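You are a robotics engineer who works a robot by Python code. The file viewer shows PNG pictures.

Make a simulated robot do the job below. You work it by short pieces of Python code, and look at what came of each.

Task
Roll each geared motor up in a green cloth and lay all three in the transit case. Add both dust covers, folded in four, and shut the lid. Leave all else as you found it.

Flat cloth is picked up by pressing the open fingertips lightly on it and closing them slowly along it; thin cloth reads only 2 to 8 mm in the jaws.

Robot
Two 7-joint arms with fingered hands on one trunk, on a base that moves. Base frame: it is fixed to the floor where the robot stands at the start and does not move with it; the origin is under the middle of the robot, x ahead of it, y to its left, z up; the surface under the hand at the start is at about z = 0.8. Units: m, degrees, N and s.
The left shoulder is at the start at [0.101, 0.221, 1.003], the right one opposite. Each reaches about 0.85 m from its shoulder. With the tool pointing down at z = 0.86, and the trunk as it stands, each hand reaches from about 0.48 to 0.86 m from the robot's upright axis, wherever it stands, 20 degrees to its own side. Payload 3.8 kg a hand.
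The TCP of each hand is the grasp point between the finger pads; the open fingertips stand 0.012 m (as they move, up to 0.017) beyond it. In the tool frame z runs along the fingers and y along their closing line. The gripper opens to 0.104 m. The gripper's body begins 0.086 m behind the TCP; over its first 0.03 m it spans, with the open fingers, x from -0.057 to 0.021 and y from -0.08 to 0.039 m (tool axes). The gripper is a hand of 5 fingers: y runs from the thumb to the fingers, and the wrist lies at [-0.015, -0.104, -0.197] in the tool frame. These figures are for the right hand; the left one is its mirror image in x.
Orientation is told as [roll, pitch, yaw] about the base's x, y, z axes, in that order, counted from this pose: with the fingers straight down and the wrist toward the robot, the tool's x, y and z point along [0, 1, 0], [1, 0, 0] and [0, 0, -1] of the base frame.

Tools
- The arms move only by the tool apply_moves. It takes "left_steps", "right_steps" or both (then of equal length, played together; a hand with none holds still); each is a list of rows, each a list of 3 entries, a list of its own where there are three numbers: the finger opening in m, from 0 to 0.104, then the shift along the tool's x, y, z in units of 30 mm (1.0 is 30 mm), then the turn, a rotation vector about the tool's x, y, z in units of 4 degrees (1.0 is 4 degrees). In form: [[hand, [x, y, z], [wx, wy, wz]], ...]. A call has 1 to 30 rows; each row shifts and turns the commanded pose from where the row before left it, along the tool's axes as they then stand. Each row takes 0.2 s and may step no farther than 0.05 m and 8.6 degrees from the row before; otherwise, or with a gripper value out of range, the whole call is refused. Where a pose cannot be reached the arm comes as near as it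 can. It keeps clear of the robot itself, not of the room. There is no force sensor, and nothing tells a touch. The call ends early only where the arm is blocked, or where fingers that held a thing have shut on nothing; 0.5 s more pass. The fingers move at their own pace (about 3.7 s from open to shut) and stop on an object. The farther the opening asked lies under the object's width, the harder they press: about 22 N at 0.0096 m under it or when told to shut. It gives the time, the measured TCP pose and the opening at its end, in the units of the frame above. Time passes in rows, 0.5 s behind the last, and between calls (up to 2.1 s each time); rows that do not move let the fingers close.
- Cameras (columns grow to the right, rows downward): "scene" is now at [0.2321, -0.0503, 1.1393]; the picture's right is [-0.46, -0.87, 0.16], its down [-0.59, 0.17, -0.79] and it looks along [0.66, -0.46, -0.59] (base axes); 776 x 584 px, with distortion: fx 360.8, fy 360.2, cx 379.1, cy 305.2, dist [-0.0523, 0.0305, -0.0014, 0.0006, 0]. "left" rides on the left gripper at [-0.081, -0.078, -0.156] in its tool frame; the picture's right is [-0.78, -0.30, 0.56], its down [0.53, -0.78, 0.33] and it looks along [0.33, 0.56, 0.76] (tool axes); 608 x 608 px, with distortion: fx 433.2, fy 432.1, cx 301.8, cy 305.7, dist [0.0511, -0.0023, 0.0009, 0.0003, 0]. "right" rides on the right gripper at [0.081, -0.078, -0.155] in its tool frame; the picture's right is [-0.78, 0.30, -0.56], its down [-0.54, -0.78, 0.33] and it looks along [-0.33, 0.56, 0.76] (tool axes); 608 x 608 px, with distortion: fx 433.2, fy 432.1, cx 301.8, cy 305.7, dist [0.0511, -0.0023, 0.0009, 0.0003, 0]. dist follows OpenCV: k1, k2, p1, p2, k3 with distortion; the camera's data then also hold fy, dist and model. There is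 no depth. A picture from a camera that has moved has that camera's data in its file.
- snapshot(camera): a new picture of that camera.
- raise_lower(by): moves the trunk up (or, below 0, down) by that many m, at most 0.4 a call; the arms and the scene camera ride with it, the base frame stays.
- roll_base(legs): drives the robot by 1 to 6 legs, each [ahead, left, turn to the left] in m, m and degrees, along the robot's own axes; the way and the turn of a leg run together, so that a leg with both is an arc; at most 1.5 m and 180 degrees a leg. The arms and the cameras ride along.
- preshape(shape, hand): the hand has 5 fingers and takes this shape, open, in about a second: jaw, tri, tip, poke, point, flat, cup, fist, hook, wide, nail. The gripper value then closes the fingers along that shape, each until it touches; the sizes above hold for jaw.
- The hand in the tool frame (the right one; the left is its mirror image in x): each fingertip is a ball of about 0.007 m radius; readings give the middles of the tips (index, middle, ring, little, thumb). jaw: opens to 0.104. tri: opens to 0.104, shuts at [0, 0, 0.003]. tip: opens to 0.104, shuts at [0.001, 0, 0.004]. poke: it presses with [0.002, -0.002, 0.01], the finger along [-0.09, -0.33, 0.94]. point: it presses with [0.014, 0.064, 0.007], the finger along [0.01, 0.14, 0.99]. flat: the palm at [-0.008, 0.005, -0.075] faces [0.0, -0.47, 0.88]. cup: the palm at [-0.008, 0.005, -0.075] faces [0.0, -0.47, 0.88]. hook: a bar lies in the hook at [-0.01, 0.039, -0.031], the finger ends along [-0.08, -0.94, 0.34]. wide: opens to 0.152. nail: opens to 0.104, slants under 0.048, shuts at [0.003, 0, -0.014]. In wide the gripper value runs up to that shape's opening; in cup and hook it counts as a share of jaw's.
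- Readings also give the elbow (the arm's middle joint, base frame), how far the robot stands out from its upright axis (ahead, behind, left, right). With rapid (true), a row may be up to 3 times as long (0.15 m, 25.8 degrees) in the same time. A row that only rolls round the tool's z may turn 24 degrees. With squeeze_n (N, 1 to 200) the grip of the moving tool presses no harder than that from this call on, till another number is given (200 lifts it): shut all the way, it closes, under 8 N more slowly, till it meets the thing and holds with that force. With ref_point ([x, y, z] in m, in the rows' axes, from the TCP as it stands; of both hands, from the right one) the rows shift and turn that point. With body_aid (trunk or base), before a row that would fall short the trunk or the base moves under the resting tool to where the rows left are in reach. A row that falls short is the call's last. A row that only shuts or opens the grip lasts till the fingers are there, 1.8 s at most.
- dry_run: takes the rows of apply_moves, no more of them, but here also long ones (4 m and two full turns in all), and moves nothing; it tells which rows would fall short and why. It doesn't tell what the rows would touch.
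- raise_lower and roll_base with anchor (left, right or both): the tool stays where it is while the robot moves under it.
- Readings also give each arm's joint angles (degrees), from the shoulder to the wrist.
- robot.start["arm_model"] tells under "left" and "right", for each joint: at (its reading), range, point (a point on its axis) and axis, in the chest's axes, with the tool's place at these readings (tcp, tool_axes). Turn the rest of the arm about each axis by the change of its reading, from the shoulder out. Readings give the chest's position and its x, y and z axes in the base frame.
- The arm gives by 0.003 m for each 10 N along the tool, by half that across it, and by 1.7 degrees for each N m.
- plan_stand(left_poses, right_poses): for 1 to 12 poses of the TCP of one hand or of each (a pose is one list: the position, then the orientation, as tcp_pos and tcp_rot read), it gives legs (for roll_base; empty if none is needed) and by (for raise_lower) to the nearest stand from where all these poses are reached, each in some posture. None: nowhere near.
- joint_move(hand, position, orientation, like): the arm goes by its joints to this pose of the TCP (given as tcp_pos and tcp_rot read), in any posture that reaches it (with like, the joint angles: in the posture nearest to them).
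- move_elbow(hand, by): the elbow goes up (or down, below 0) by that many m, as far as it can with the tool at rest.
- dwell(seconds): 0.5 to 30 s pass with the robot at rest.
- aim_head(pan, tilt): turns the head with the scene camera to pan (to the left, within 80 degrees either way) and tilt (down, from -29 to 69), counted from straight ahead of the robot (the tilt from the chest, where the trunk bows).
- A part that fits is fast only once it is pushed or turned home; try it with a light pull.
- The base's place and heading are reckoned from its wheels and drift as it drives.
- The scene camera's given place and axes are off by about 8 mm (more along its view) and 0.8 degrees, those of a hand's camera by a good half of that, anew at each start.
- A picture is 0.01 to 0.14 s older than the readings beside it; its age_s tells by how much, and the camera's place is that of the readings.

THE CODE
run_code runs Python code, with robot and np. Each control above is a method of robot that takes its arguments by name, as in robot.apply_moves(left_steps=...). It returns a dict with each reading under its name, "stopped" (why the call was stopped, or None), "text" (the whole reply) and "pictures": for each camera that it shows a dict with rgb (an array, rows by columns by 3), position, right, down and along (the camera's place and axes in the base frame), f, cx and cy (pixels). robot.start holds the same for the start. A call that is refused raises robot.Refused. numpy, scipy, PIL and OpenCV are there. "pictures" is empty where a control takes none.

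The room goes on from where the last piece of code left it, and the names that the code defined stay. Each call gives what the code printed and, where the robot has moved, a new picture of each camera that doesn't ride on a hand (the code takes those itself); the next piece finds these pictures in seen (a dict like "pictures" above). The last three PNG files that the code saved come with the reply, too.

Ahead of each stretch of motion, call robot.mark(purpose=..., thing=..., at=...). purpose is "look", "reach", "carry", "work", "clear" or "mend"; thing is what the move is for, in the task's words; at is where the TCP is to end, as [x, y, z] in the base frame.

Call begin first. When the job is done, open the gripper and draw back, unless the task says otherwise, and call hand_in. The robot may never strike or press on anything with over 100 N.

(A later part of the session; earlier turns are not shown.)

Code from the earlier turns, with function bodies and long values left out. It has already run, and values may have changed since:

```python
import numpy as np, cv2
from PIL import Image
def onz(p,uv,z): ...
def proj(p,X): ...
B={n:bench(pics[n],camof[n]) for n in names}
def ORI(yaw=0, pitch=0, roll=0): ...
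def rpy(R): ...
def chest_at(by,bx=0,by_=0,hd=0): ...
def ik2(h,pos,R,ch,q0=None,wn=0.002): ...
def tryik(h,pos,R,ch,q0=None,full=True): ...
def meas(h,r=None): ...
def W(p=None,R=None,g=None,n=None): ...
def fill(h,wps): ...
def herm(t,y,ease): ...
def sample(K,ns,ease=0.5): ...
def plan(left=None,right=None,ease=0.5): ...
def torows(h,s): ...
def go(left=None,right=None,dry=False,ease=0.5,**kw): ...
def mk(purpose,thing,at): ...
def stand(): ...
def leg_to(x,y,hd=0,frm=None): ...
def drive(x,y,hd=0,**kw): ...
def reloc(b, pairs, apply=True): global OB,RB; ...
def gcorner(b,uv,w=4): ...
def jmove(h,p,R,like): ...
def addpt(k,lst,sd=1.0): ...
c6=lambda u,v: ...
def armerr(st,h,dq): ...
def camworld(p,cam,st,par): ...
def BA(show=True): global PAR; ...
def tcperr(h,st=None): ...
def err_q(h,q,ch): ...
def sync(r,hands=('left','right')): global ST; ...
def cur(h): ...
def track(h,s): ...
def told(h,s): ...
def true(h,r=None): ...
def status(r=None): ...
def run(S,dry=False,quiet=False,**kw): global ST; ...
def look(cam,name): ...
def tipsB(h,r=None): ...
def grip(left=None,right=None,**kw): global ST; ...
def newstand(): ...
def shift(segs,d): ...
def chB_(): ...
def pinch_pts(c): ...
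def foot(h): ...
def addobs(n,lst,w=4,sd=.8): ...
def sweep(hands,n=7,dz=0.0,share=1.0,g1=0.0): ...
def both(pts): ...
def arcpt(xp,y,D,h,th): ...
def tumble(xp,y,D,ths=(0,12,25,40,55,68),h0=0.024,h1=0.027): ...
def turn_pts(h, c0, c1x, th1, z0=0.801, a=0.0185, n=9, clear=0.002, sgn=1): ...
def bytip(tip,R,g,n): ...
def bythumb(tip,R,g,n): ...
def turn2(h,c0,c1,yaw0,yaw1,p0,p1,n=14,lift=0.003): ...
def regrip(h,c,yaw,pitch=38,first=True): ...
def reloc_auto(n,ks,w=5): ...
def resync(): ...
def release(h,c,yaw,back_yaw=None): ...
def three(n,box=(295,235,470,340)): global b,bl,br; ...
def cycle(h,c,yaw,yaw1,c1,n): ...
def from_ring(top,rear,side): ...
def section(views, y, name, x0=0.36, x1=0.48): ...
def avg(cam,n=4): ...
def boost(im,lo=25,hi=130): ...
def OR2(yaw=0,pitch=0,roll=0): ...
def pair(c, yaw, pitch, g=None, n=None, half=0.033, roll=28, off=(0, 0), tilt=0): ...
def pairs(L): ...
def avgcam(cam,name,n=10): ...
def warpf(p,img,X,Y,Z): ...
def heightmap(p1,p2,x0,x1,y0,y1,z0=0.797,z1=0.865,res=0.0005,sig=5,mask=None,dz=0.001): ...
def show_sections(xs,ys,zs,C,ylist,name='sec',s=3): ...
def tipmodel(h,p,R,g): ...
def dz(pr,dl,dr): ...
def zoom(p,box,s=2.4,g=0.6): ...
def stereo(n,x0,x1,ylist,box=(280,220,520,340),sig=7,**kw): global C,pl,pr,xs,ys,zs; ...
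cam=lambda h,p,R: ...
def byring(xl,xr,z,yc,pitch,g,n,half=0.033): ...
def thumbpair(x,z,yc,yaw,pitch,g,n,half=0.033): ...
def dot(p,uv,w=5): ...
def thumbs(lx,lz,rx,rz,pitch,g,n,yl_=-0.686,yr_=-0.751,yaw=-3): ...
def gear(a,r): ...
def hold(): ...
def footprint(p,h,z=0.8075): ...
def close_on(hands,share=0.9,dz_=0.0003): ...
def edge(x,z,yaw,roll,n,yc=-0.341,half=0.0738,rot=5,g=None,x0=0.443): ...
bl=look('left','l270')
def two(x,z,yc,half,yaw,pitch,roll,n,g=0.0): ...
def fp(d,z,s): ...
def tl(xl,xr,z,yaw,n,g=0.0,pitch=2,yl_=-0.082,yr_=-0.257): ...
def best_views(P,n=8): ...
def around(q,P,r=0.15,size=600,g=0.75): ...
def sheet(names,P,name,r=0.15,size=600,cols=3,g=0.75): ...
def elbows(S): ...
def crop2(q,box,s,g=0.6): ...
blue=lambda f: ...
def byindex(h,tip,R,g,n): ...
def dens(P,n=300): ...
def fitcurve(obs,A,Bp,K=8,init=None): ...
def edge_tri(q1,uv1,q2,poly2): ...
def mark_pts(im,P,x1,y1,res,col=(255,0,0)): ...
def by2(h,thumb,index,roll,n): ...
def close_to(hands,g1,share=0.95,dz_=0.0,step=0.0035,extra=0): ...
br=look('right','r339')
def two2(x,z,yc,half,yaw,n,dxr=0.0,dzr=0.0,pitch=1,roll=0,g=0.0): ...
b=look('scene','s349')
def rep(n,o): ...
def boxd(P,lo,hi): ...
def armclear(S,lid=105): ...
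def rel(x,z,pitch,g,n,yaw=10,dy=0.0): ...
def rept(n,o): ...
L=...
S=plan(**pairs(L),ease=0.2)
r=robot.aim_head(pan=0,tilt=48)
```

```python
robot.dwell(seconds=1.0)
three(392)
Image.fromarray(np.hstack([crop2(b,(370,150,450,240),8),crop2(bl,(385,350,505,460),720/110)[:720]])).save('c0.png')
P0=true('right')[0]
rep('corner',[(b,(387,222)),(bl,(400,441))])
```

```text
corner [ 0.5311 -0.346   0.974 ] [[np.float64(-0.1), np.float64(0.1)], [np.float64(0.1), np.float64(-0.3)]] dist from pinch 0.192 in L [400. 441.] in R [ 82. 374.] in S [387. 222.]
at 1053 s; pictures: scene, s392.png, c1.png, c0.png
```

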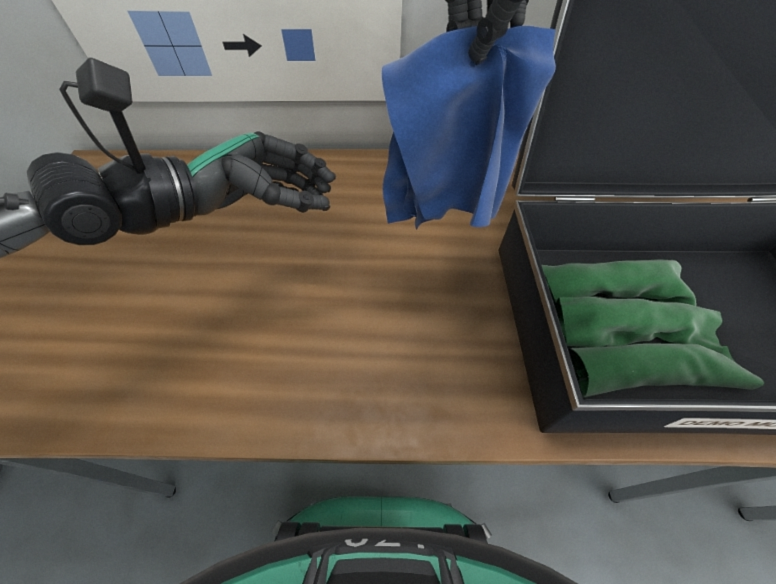

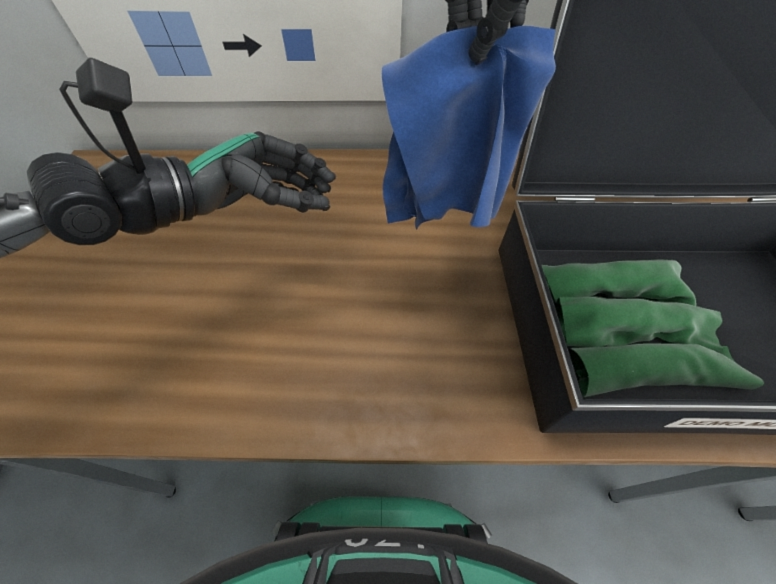

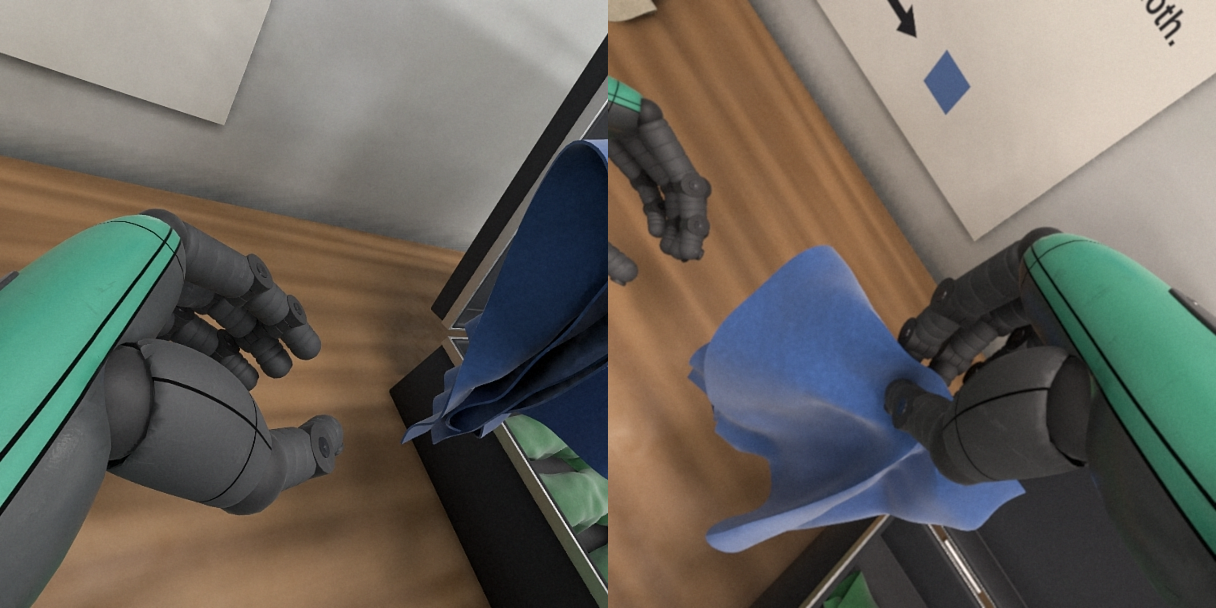

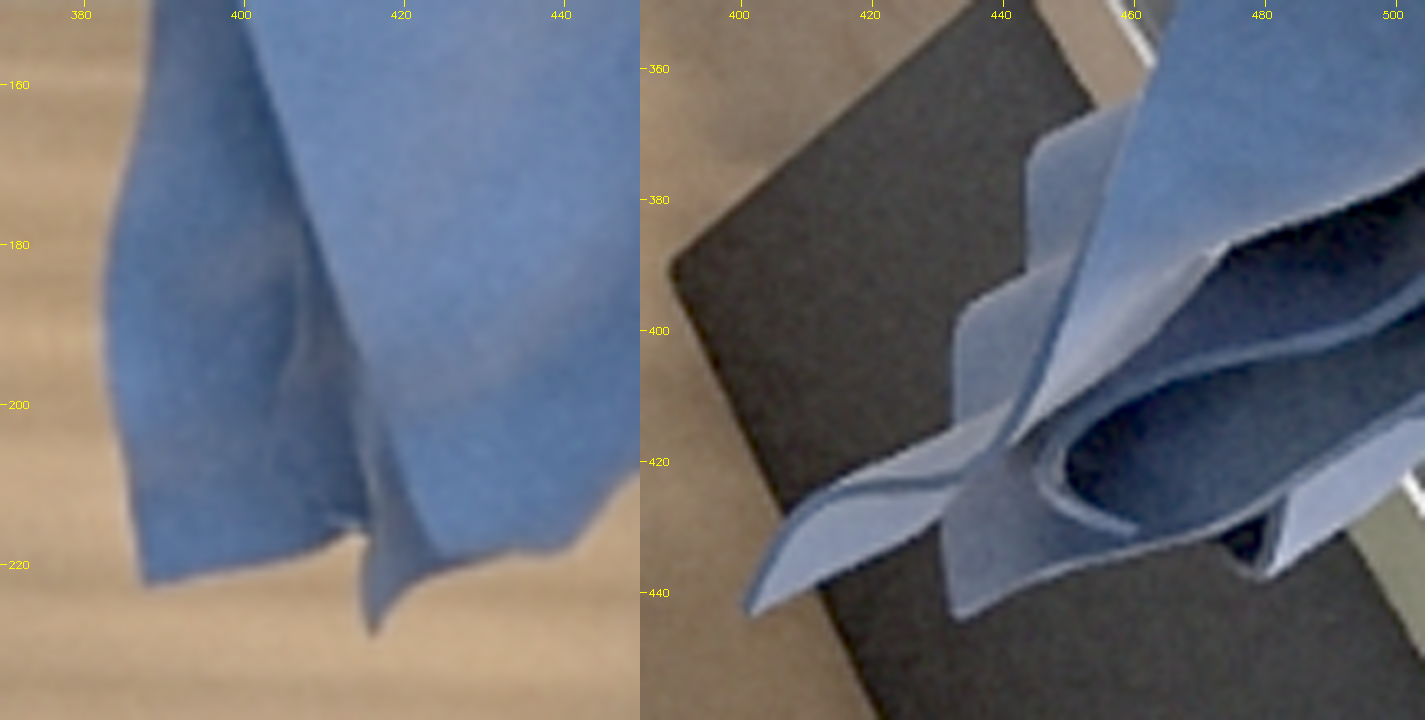

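```python
rep('corner',[(b,(387.5,222.5)),(bl,(401,442.5))])
pe=[(401,442),(406,431),(412,425),(424,423),(433,422),(441,416),(447,403),(452,387),(457,373),(463,355),(470,335)]
for uv in [(386,210),(384,200),(382.5,188),(383.5,178),(387,165),(389,150)]: print(uv,edge_tri(b,uv,bl,pe))
rep('inner corner',[(b,(416,228.5)),(bl,(433,444))])
rep('near outer corner',[(b,(424,219)),(bl,(479,437))])
ph=[(401,442.5),(415,437),(431,429),(441,419)]
for uv in [(398,221),(408,218),(413,215)]: print('hem',uv,edge_tri(b,uv,bl,ph))
pi=[(452,416),(448,420),(449,425),(460,430)]
for uv in [(407,185),(406,195),(415,195),(416,205)]: print('inner',uv,edge_tri(b,uv,bl,[(505,393),(490,401),(465,406),(450,414),(446,421),(450,426),(460,430)]))
```

```text
corner [ 0.5304 -0.3466  0.9738] [[np.float64(-0.1), np.float64(0.2)], [np.float64(0.2), np.float64(-0.4)]] dist from pinch 0.192 in L [401. 442.] in R [ 82. 376.] in S [387. 223.]
(386, 210) (array([ 0.5329, -0.3446,  0.9911]), np.float64(0.1))
(384, 200) (array([ 0.5284, -0.3422,  1.0094]), np.float64(0.1))
(382.5, 188) (array([ 0.5339, -0.3404,  1.0214]), np.float64(0.0))
(383.5, 178) (array([ 0.54  , -0.3414,  1.0298]), np.float64(0.1))
(387, 165) (array([ 0.5491, -0.345 ,  1.0396]), np.float64(0.1))
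(389, 150) (array([ 0.5539, -0.3456,  1.0481]), np.float64(22.5))
inner corner [ 0.5301 -0.3812  0.9644] [[np.float64(-0.2), np.float64(0.4)], [np.float64(0.4), np.float64(-0.8)]] dist from pinch 0.19 in L [434. 443.] in R [107. 419.] in S [416. 229.]
near outer corner [ 0.5216 -0.3884  0.989 ] [[np.float64(0.2), np.float64(-0.4)], [np.float64(-0.4), np.float64(0.8)]] dist from pinch 0.167 in L [479. 438.] in R [109. 430.] in S [424. 219.]
hem (398, 221) (array([ 0.532 , -0.3592,  0.9752]), np.float64(0.0))
hem (408, 218) (array([ 0.5345, -0.371 ,  0.9777]), np.float64(0.0))
hem (413, 215) (array([ 0.5373, -0.3769,  0.98  ]), np.float64(0.0))
inner (407, 185) (array([ 0.5277, -0.3663,  1.0302]), np.float64(0.5))
inner (406, 195) (array([ 0.5301, -0.3663,  1.0152]), np.float64(0.0))
inner (415, 195) (array([ 0.5311, -0.3762,  1.0145]), np.float64(0.0))
inner (416, 205) (array([ 0.5375, -0.3792,  0.995 ]), np.float64(0.0))
at 1053 s; pictures: none, as the robot has not moved
```

```python
Rl=ORI(0,0,-64); Pl=np.array([0.532,-0.359,0.992])
mk('mend','blue dust cover',Pl)
S=plan(left=[W([0.534,-0.318,1.006],Rl,0.024,3),W(Pl,Rl,0.02,4)],ease=0.2)
S['left']+=[(Pl,Rl,g) for g in (0.015,0.01,0.005,0.0,0.0)]
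run(S)
three(393)
Image.fromarray(np.hstack([crop2(b,(350,140,470,260),6),crop2(bl,(220,290,400,470),4)])).save('c0.png')
```

```text
left B [ 0.5327 -0.3595  0.9923] lag [ 0.6 -0.6  0.4] ang 0.3 w 0.0017 q [ 45  54 -51 129  44 -35  94] elb [0.26 0.1  1.01]
right B [ 0.5548 -0.4201  1.1491] lag [ 0.   0.  -0.1] ang 0.0 w 0.0059 q [112  47 -73 110  87 -82  37] elb [ 0.34 -0.76  1.22]
t 1057.2 stopped None
at 1059 s; pictures: scene, s393.png, c1.png, c0.png
```

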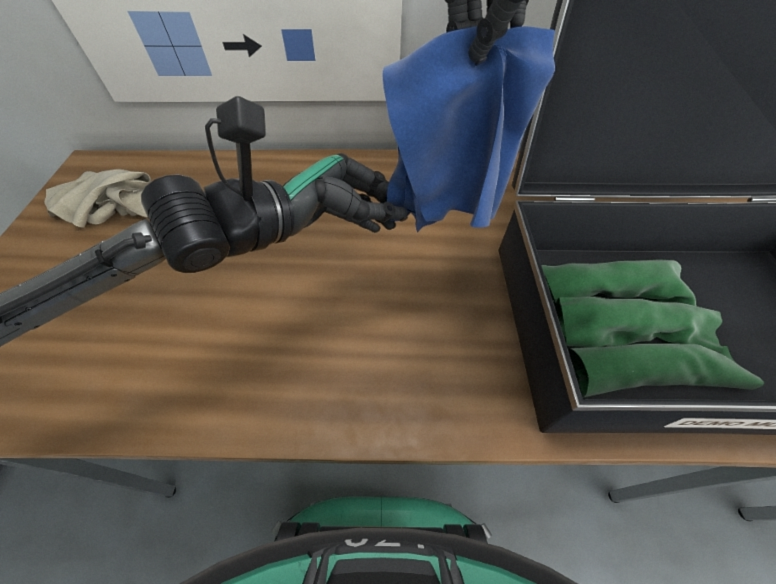

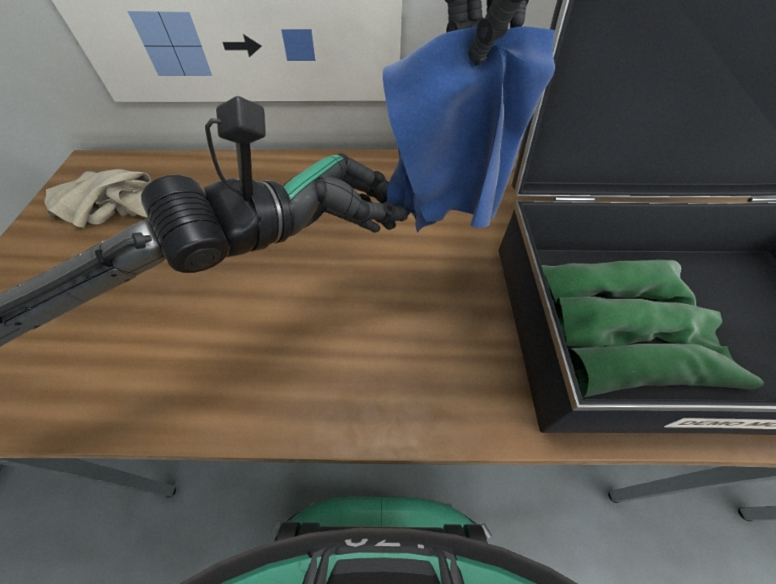

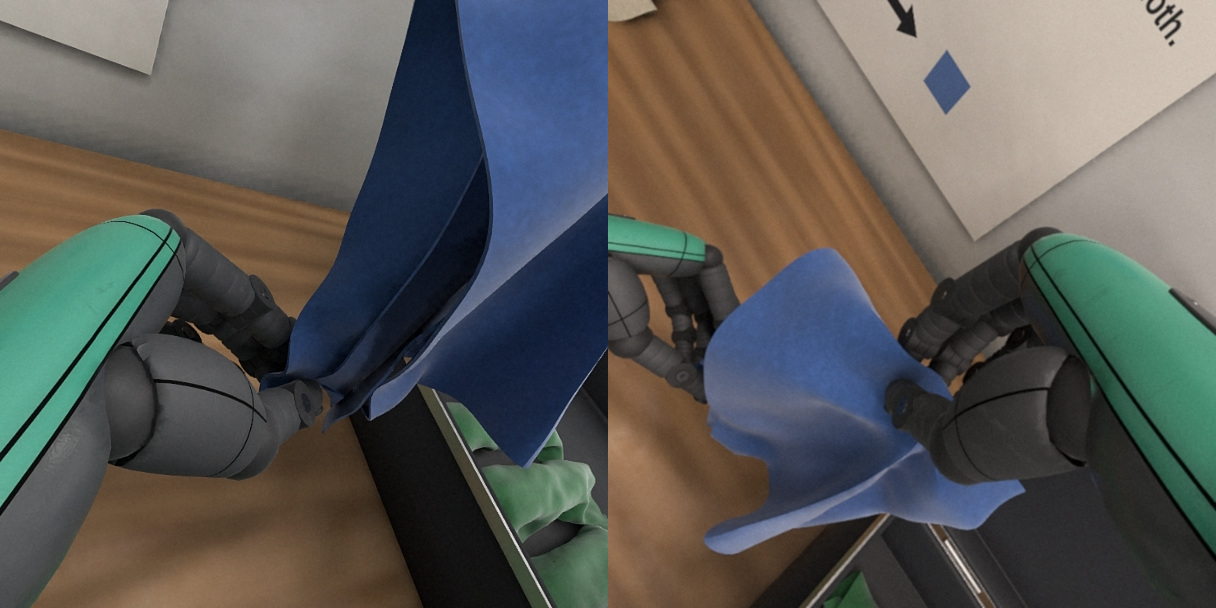

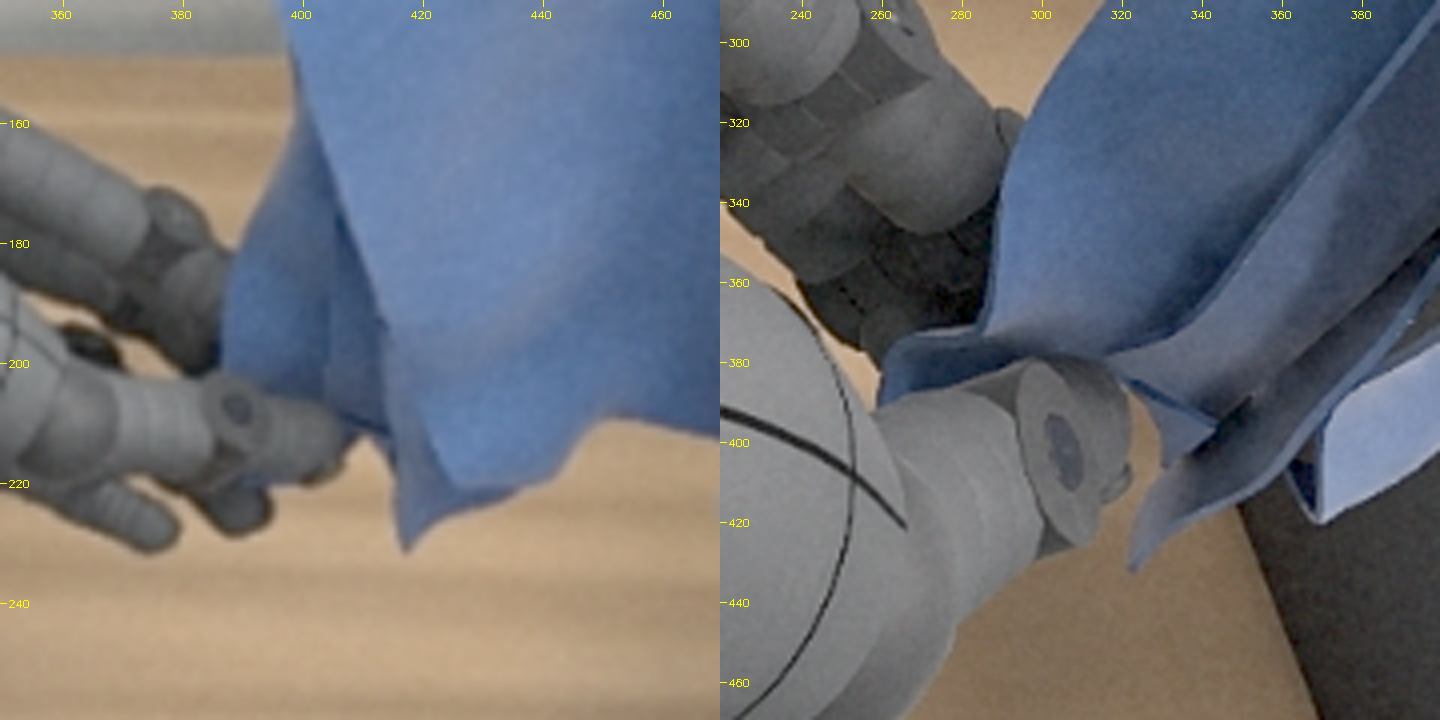

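```python
mk('mend','blue dust cover',[0.56,-0.2,1.31])
L=[(W([0.537,-0.31,1.125],ORI(-3,0,-56),0.0,5),W([0.555,-0.42,1.155],ORI(28,0,0),0.005,5)),
   (W([0.545,-0.275,1.22],ORI(-15,3,-45),0.0,5),W([0.555,-0.425,1.17],ORI(28,0,5),0.028,5)),
   (W([0.555,-0.22,1.305],ORI(-45,10,-22),0.0,7),W([0.555,-0.42,1.11],ORI(22,0,35),0.028,7)),
   (W([0.56,-0.2,1.31],ORI(-85,20,5),0.0,9),W([0.55,-0.36,1.02],ORI(20,0,60),0.028,9))]
S=plan(**pairs(L),ease=0.0); elbows(S); armclear(S)
if run(S,dry=True): run(S)
robot.dwell(seconds=2.0)
three(394)
Image.fromarray(np.hstack([crop2(b,(190,100,370,320),4),crop2(br,(0,170,300,530),880/360)[:880]])).save('c0.png')
```

```text
left elbow zmin 1.02 end [0.37 0.04 1.2 ] margin 13.0 j 3 qend [102.  37. -36.  75. 115. -98. -32.]
right elbow zmin 1.09 end [ 0.29 -0.8   1.09] margin 29.0 j 3 qend [ 74.  60. -71. 114. 111. -31.  36.]
left axis to case (np.float64(0.414), 0, 23) lid (np.float64(0.461), 0, 23) table (np.float64(0.22), 0, 11)
right axis to case (np.float64(0.192), 25, 14) lid (np.float64(0.195), 25, 23) table (np.float64(0.295), 25, 11)
26 rows: every row is in reach
left B [ 0.5601 -0.1998  1.3101] lag [ 0.2  0.4 -0.2] ang 0.4 w 0.0013 q [ 100   34  -30   75  111 -102  -31] elb [0.37 0.03 1.19]
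right B [ 0.5519 -0.36    1.0199] lag [ 1.8 -0.1 -0.1] ang 0.6 w 0.0271 q [ 73  60 -71 113 111 -31  34] elb [ 0.29 -0.8   1.09]
t 1065.8 stopped None
at 1070 s; pictures: scene, s394.png, c1.png, c0.png
```

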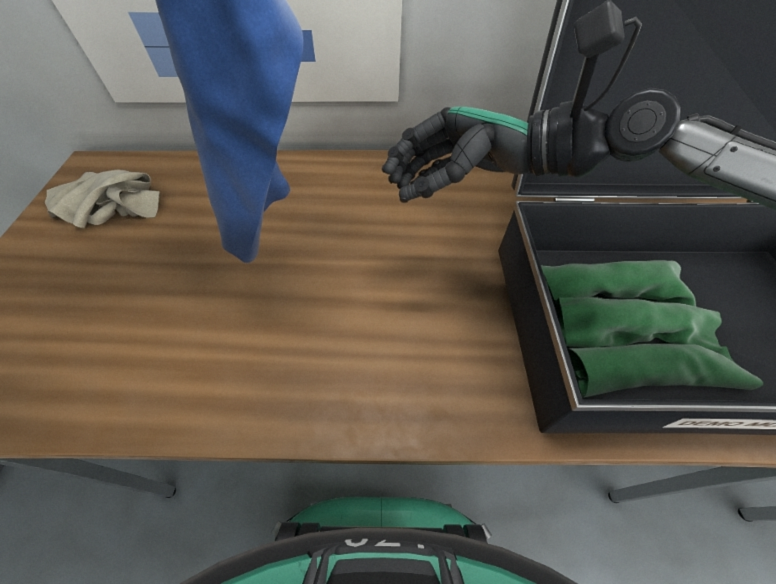

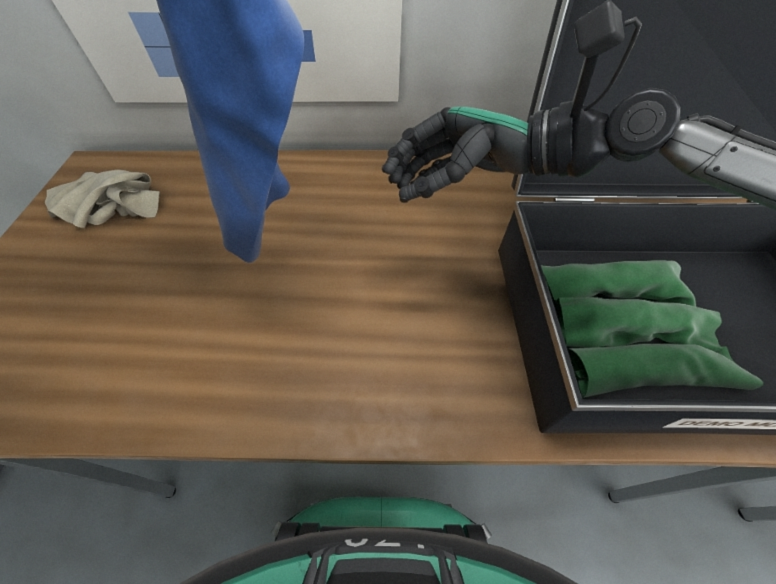

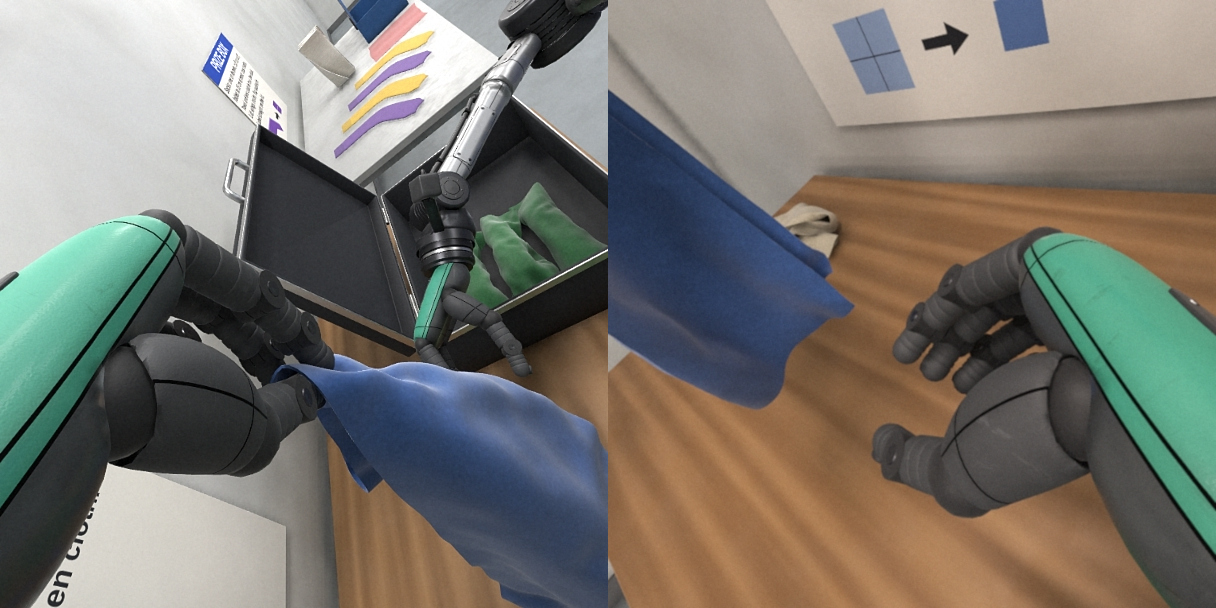

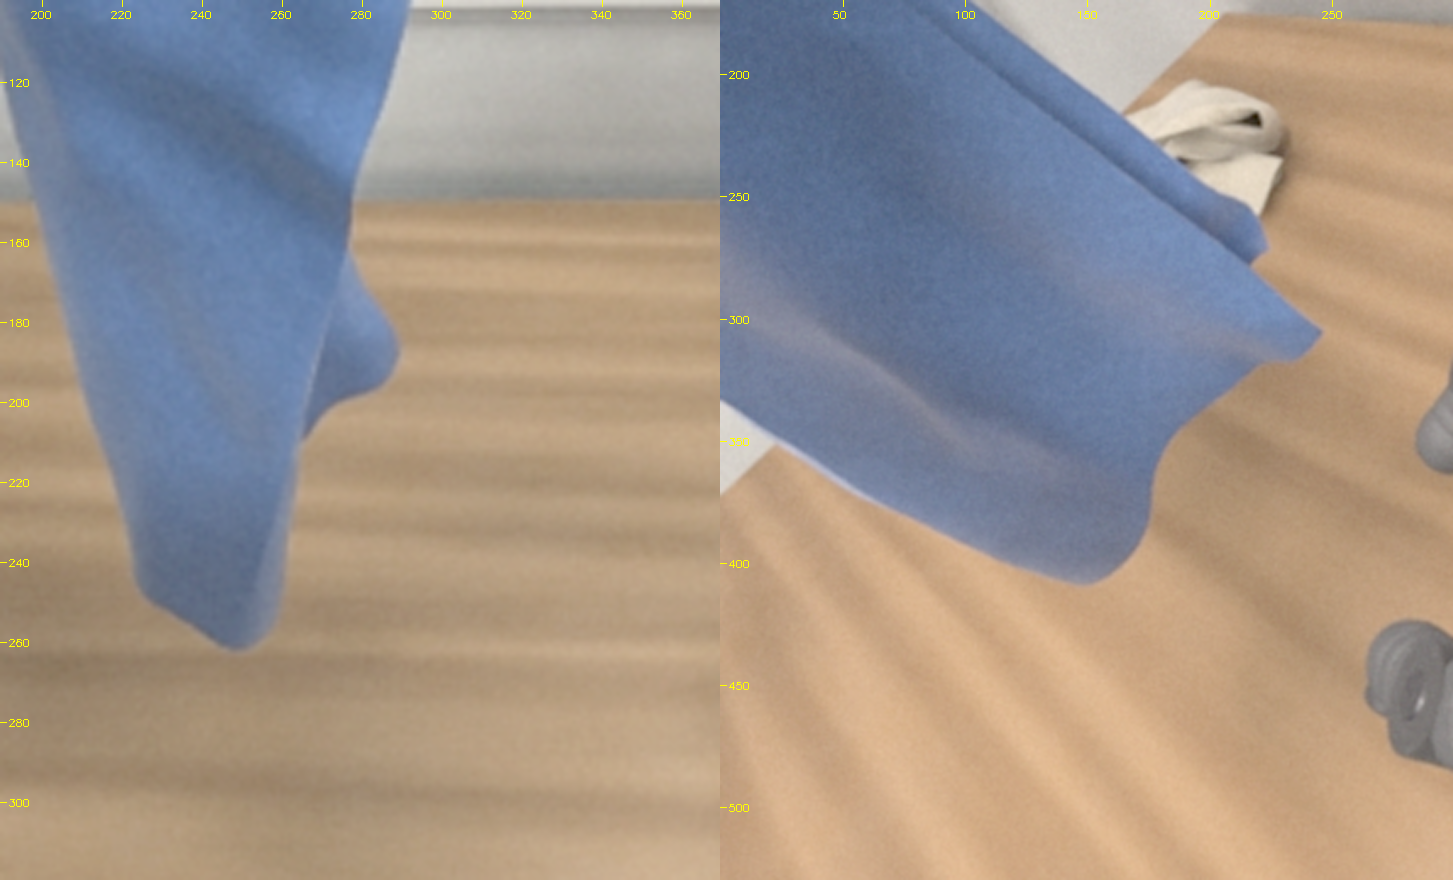

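```python
three(395)
P0=true('left')[0]
Image.fromarray(np.hstack([crop2(b,(200,130,320,280),6),crop2(br,(60,220,280,440),900/220)[:900]])).save('c0.png')
Image.fromarray(crop2(bl,(240,300,608,608),3)).save('c2.png')
rep('A',[(b,(289,187)),(br,(244,305))])
rep('low',[(b,(249,262)),(br,(150,408))])
hr=[(150,408),(170,392),(177,365),(190,340),(220,318),(236,316),(244,305)]
for uv in [(257,255),(266,208),(274,200),(286,194)]: print(uv,edge_tri(b,uv,br,hr))
```

```text
A [ 0.6123 -0.2138  0.9597] [[np.float64(0.9), np.float64(1.6)], [np.float64(-1.1), np.float64(-2.8)]] dist from pinch 0.355 in L [532. 576.] in R [243. 302.] in S [290. 189.]
low [ 0.5085 -0.1703  0.9273] [[np.float64(-0.2), np.float64(-0.3)], [np.float64(0.2), np.float64(0.4)]] dist from pinch 0.387 in L [723. 628.] in R [150. 409.] in S [249. 262.]
(257, 255) (array([ 0.5193, -0.1789,  0.9283]), np.float64(0.0))
(266, 208) (array([ 0.5802, -0.1855,  0.9534]), np.float64(0.0))
(274, 200) (array([ 0.6225, -0.1832,  0.9316]), np.float64(0.0))
(286, 194) (array([ 0.6131, -0.2062,  0.9499]), np.float64(0.1))
at 1074 s; pictures: c1.png, c0.png, c2.png
```

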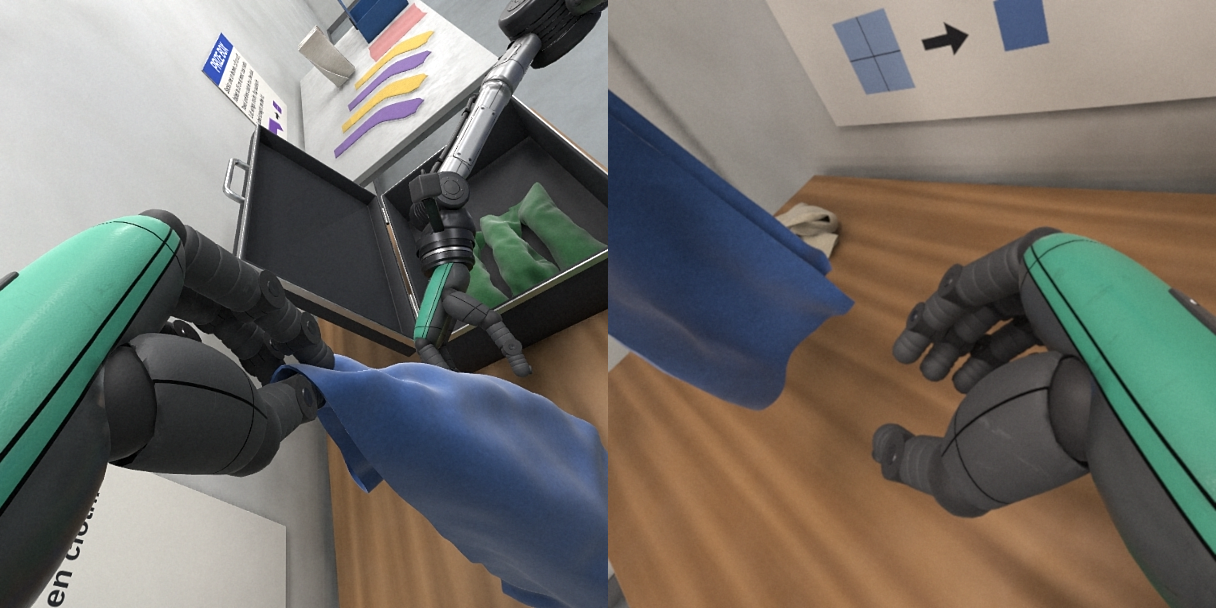

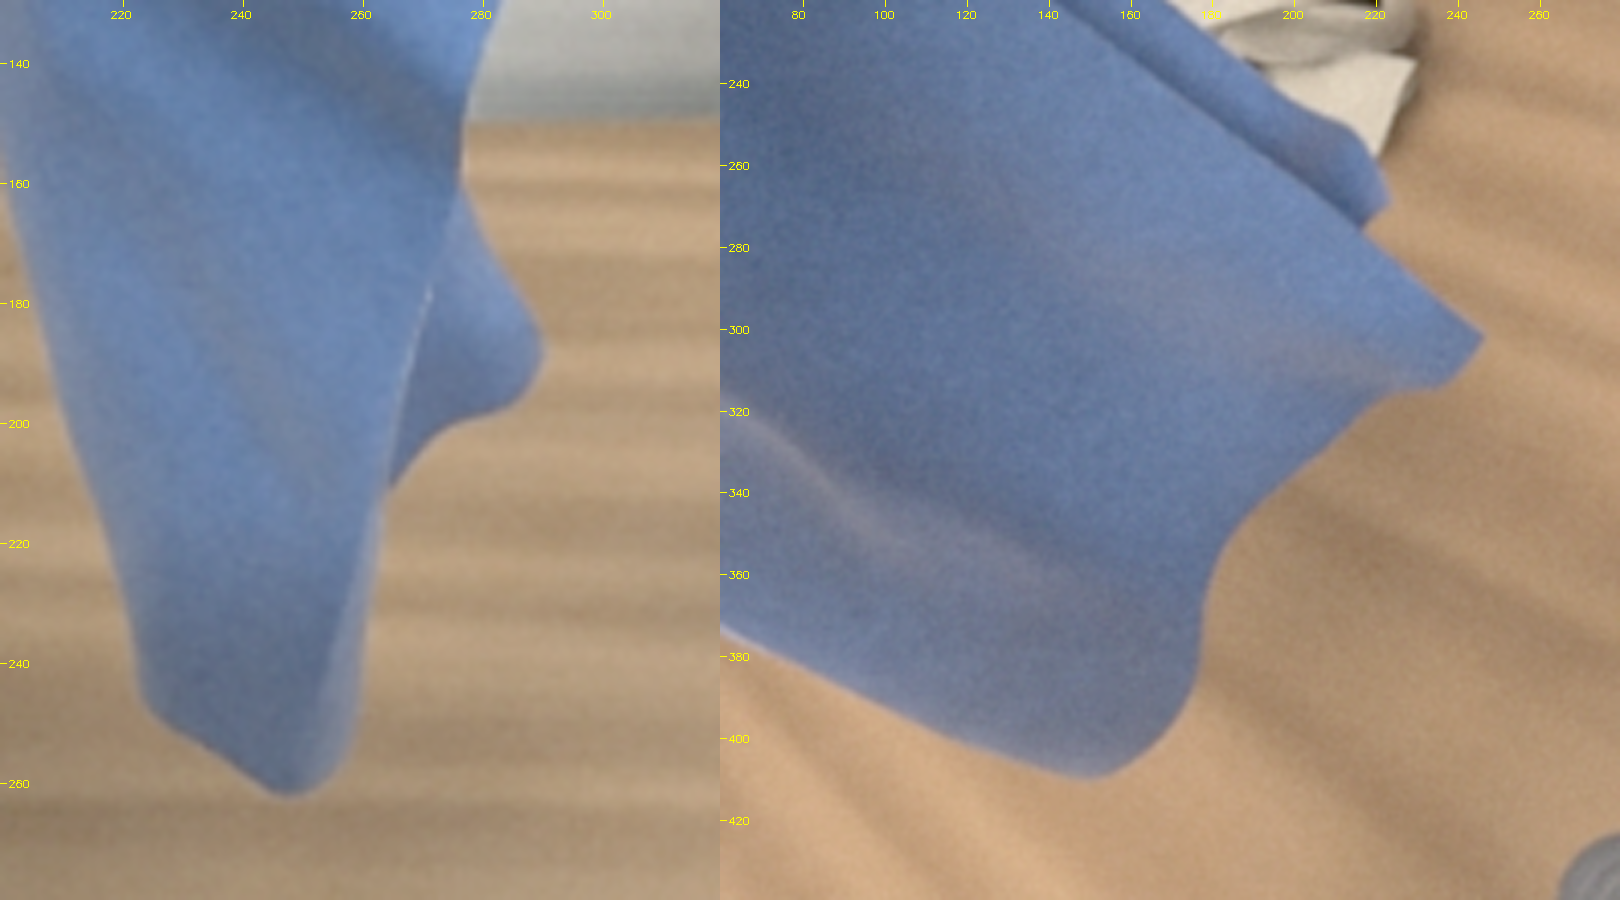

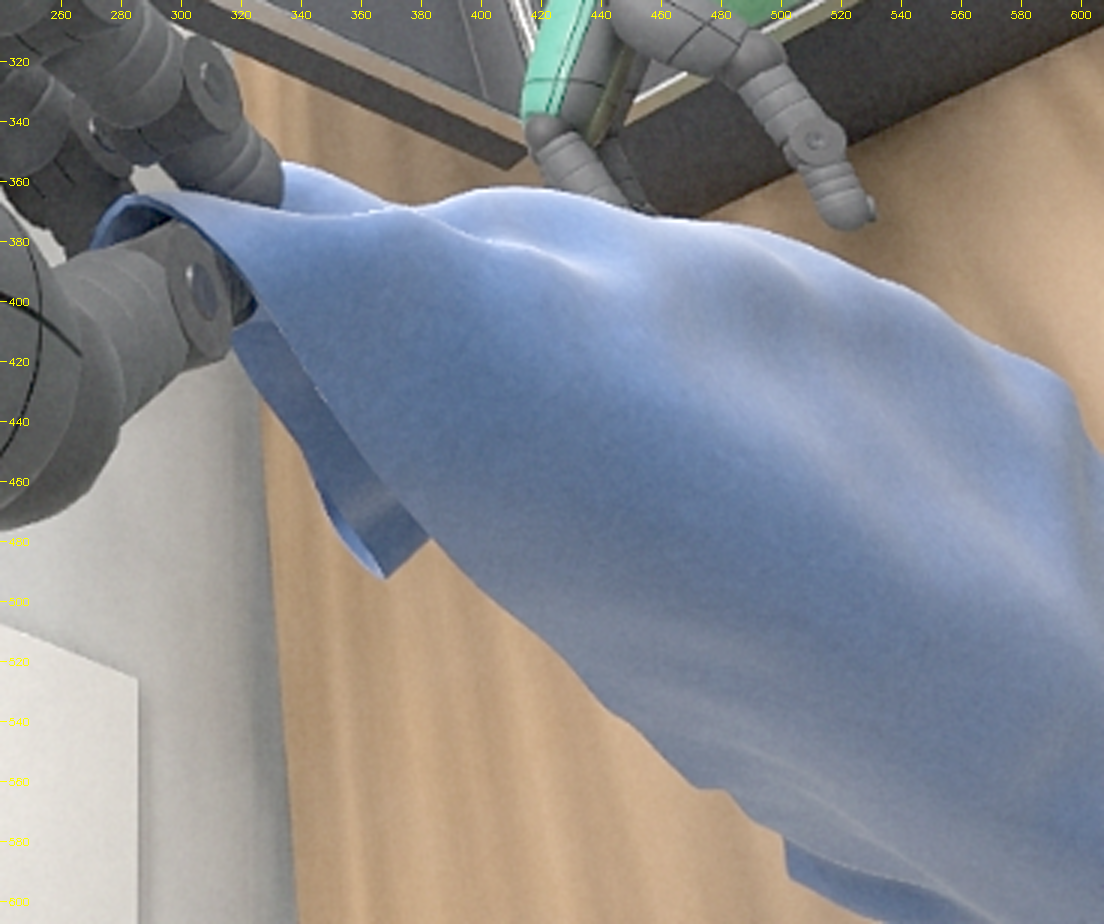

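```python
mk('mend','blue dust cover',[0.62,-0.30,1.0])
L=[(W([0.55,-0.21,1.32],ORI(-108,25,16),0.0,9),W([0.62,-0.31,1.005],ORI(42,0,62),0.026,9))]
S=plan(**pairs(L),ease=0.0); elbows(S); armclear(S)
if run(S,dry=True): run(S)
robot.dwell(seconds=2.0)
three(396)
Image.fromarray(np.hstack([crop2(b,(230,120,380,290),5),crop2(br,(100,230,380,500),850/270)[:850]])).save('c0.png')
```

```text
left elbow zmin 1.19 end [0.38 0.01 1.2 ] margin 9.0 j 5 qend [ 101.   30.  -31.   65.  123. -106.  -54.]
right elbow zmin 1.06 end [ 0.38 -0.68  1.06] margin 33.0 j 3 qend [ 74.  28. -62.  69. 126. -63.   3.]
left axis to case (np.float64(0.535), 0, 0) lid (np.float64(0.586), 8, 23) table (np.float64(0.374), 0, 5)
right axis to case (np.float64(0.154), 6, 11) lid (np.float64(0.055), 8, 23) table (np.float64(0.259), 6, 11)
9 rows: every row is in reach
left B [ 0.5503 -0.21    1.3205] lag [0.4 0.2 0.1] ang 0.3 w 0.0013 q [ 100   28  -27   65  120 -108  -53] elb [0.39 0.01 1.19]
right B [ 0.622  -0.3106  1.0054] lag [ 2.1 -0.9  0.4] ang 0.5 w 0.0257 q [ 76  29 -65  68 129 -62   0] elb [ 0.38 -0.68  1.06]
t 1076.8 stopped None
at 1079 s; pictures: scene, s396.png, c1.png, c0.png
```

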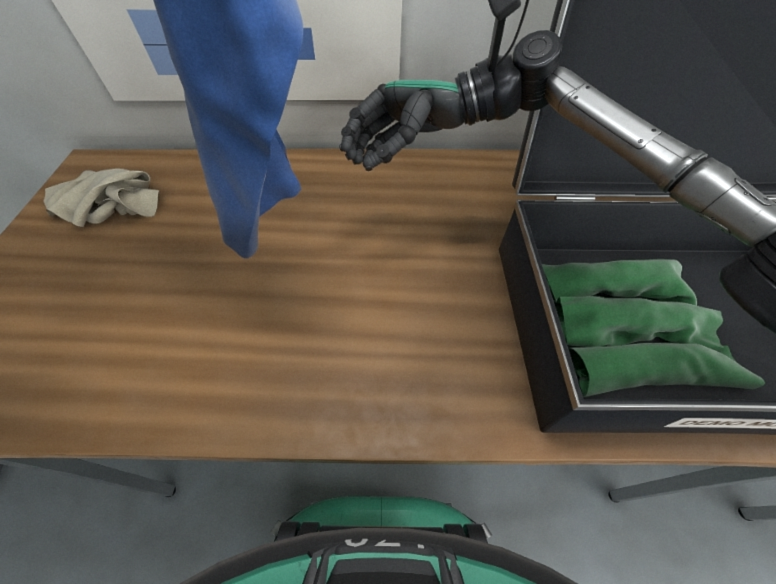

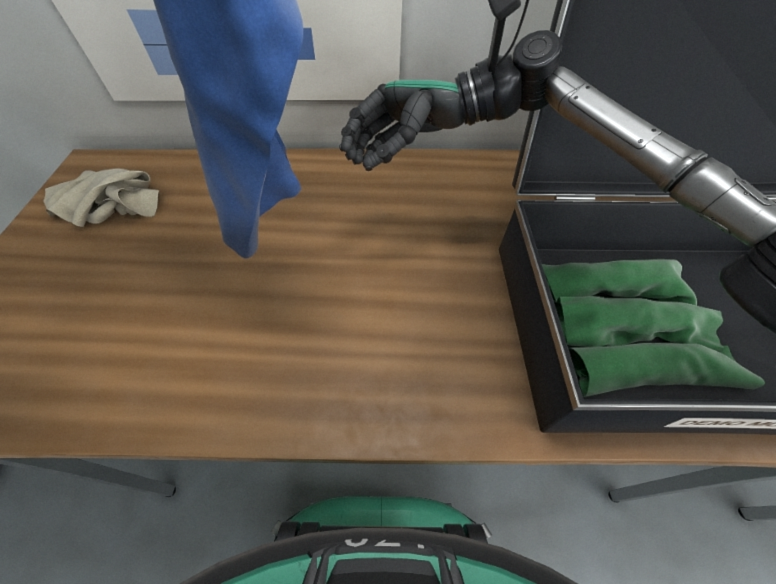

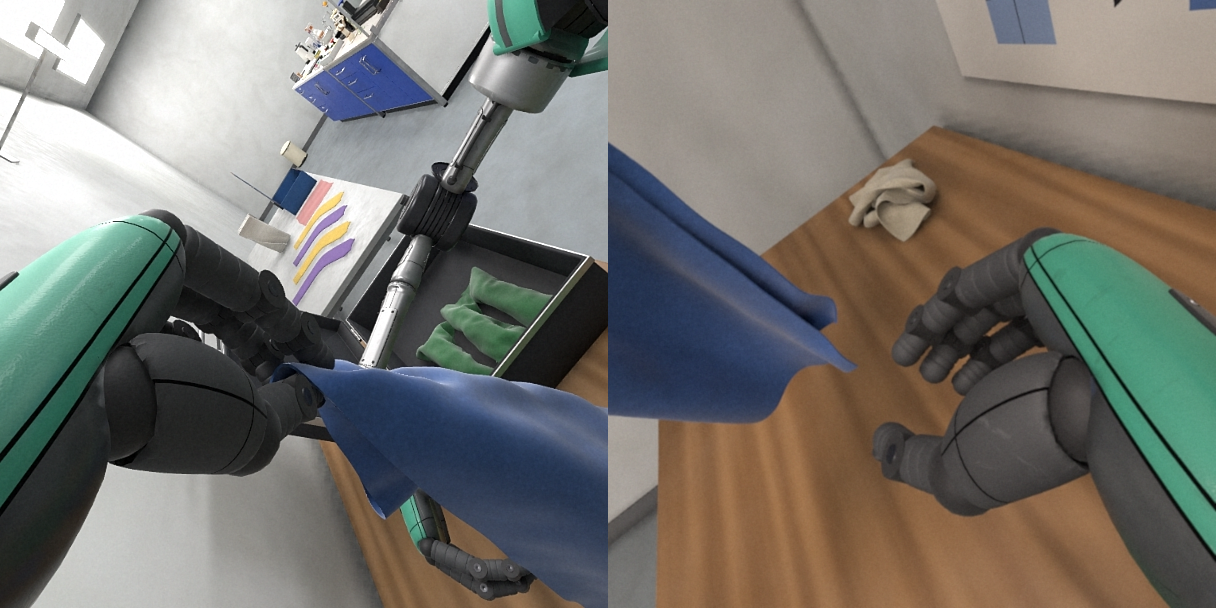

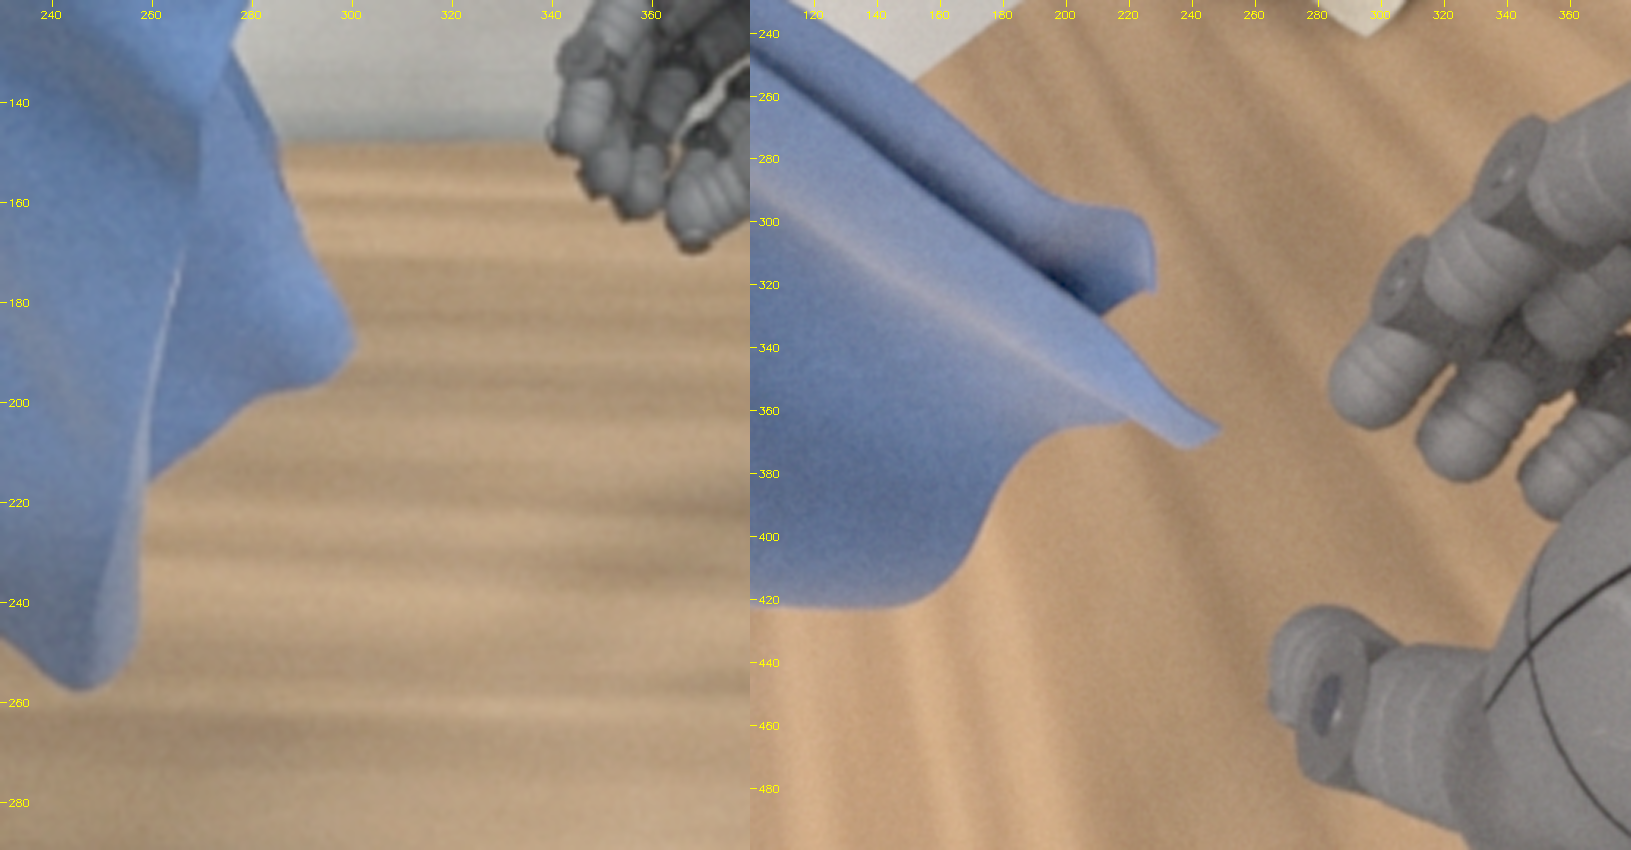

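```python
P0=true('left')[0]
rep('A',[(b,(300.5,187)),(br,(249,366))])
rep('A2',[(b,(295,196)),(br,(238,372))])
pe=[(249,366),(235,356),(222,342),(210,330),(180,308),(140,278),(100,248)]
for uv in [(296,177),(290,167),(285,155),(281,145)]: print(uv,edge_tri(b,uv,br,pe))
hr=[(238,372),(220,363),(200,365),(185,375),(176,393),(168,412),(150,422)]
for uv in [(282,199),(272,207),(261,215)]: print('hem',uv,edge_tri(b,uv,br,hr))
for zz in (0.97,0.99,1.01): print('B',onz(br,(228,321),zz).round(3),proj(b,onz(br,(228,321),zz)).round())
```

```text
A [ 0.6027 -0.232   0.9665] [[np.float64(0.4), np.float64(0.4)], [np.float64(-0.4), np.float64(-1.2)]] dist from pinch 0.359 in L [651. 624.] in R [249. 365.] in S [301. 187.]
A2 [ 0.5935 -0.2241  0.96  ] [[np.float64(-0.1), np.float64(-0.1)], [np.float64(0.1), np.float64(0.2)]] dist from pinch 0.363 in L [676. 629.] in R [238. 372.] in S [295. 196.]
(296, 177) (array([ 0.6   , -0.2293,  0.9849]), np.float64(0.0))
(290, 167) (array([ 0.5994, -0.2248,  1.0001]), np.float64(0.2))
(285, 155) (array([ 0.5963, -0.223 ,  1.0189]), np.float64(0.0))
(281, 145) (array([ 0.5937, -0.2219,  1.0337]), np.float64(0.0))
hem (282, 199) (array([ 0.5875, -0.2078,  0.9598]), np.float64(0.0))
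hem (272, 207) (array([ 0.5832, -0.1928,  0.9499]), np.float64(0.0))
hem (261, 215) (array([ 0.5762, -0.1772,  0.9421]), np.float64(0.0))
B [ 0.607 -0.186  0.97 ] [267. 183.]
B [ 0.61  -0.214  0.99 ] [285. 169.]
B [ 0.612 -0.242  1.01 ] [304. 154.]
at 1079 s; pictures: none, as the robot has not moved
```

```python
Rg=ORI(32,0,62); Pg=np.array([0.591,-0.219,0.978])
mk('mend','blue dust cover',Pg)
S=plan(right=[W(Pg-0.04*Rg[:,2],ORI(34,0,62),0.022,4),W(Pg,Rg,0.019,4)],ease=0.2); armclear(S)
run(S)
three(397)
Image.fromarray(np.hstack([crop2(b,(230,130,380,260),6),crop2(br,(200,290,400,490),780/200)[:780]])).save('c0.png')
```

```text
right axis to case (np.float64(0.142), 7, 11) lid (np.float64(0.066), 0, 23) table (np.float64(0.247), 7, 11)
left B [ 0.5505 -0.21    1.3204] lag [0.6 0.3 0. ] ang 0.4 w 0.0013 q [ 100   28  -27   65  120 -108  -53] elb [0.39 0.01 1.19]
right B [ 0.5938 -0.2191  0.9779] lag [ 2.8 -0.3 -0.1] ang 0.3 w 0.0195 q [ 74  28 -74  82 118 -38  18] elb [ 0.38 -0.67  1.05]
t 1081.1 stopped None
at 1083 s; pictures: scene, s397.png, c1.png, c0.png
```

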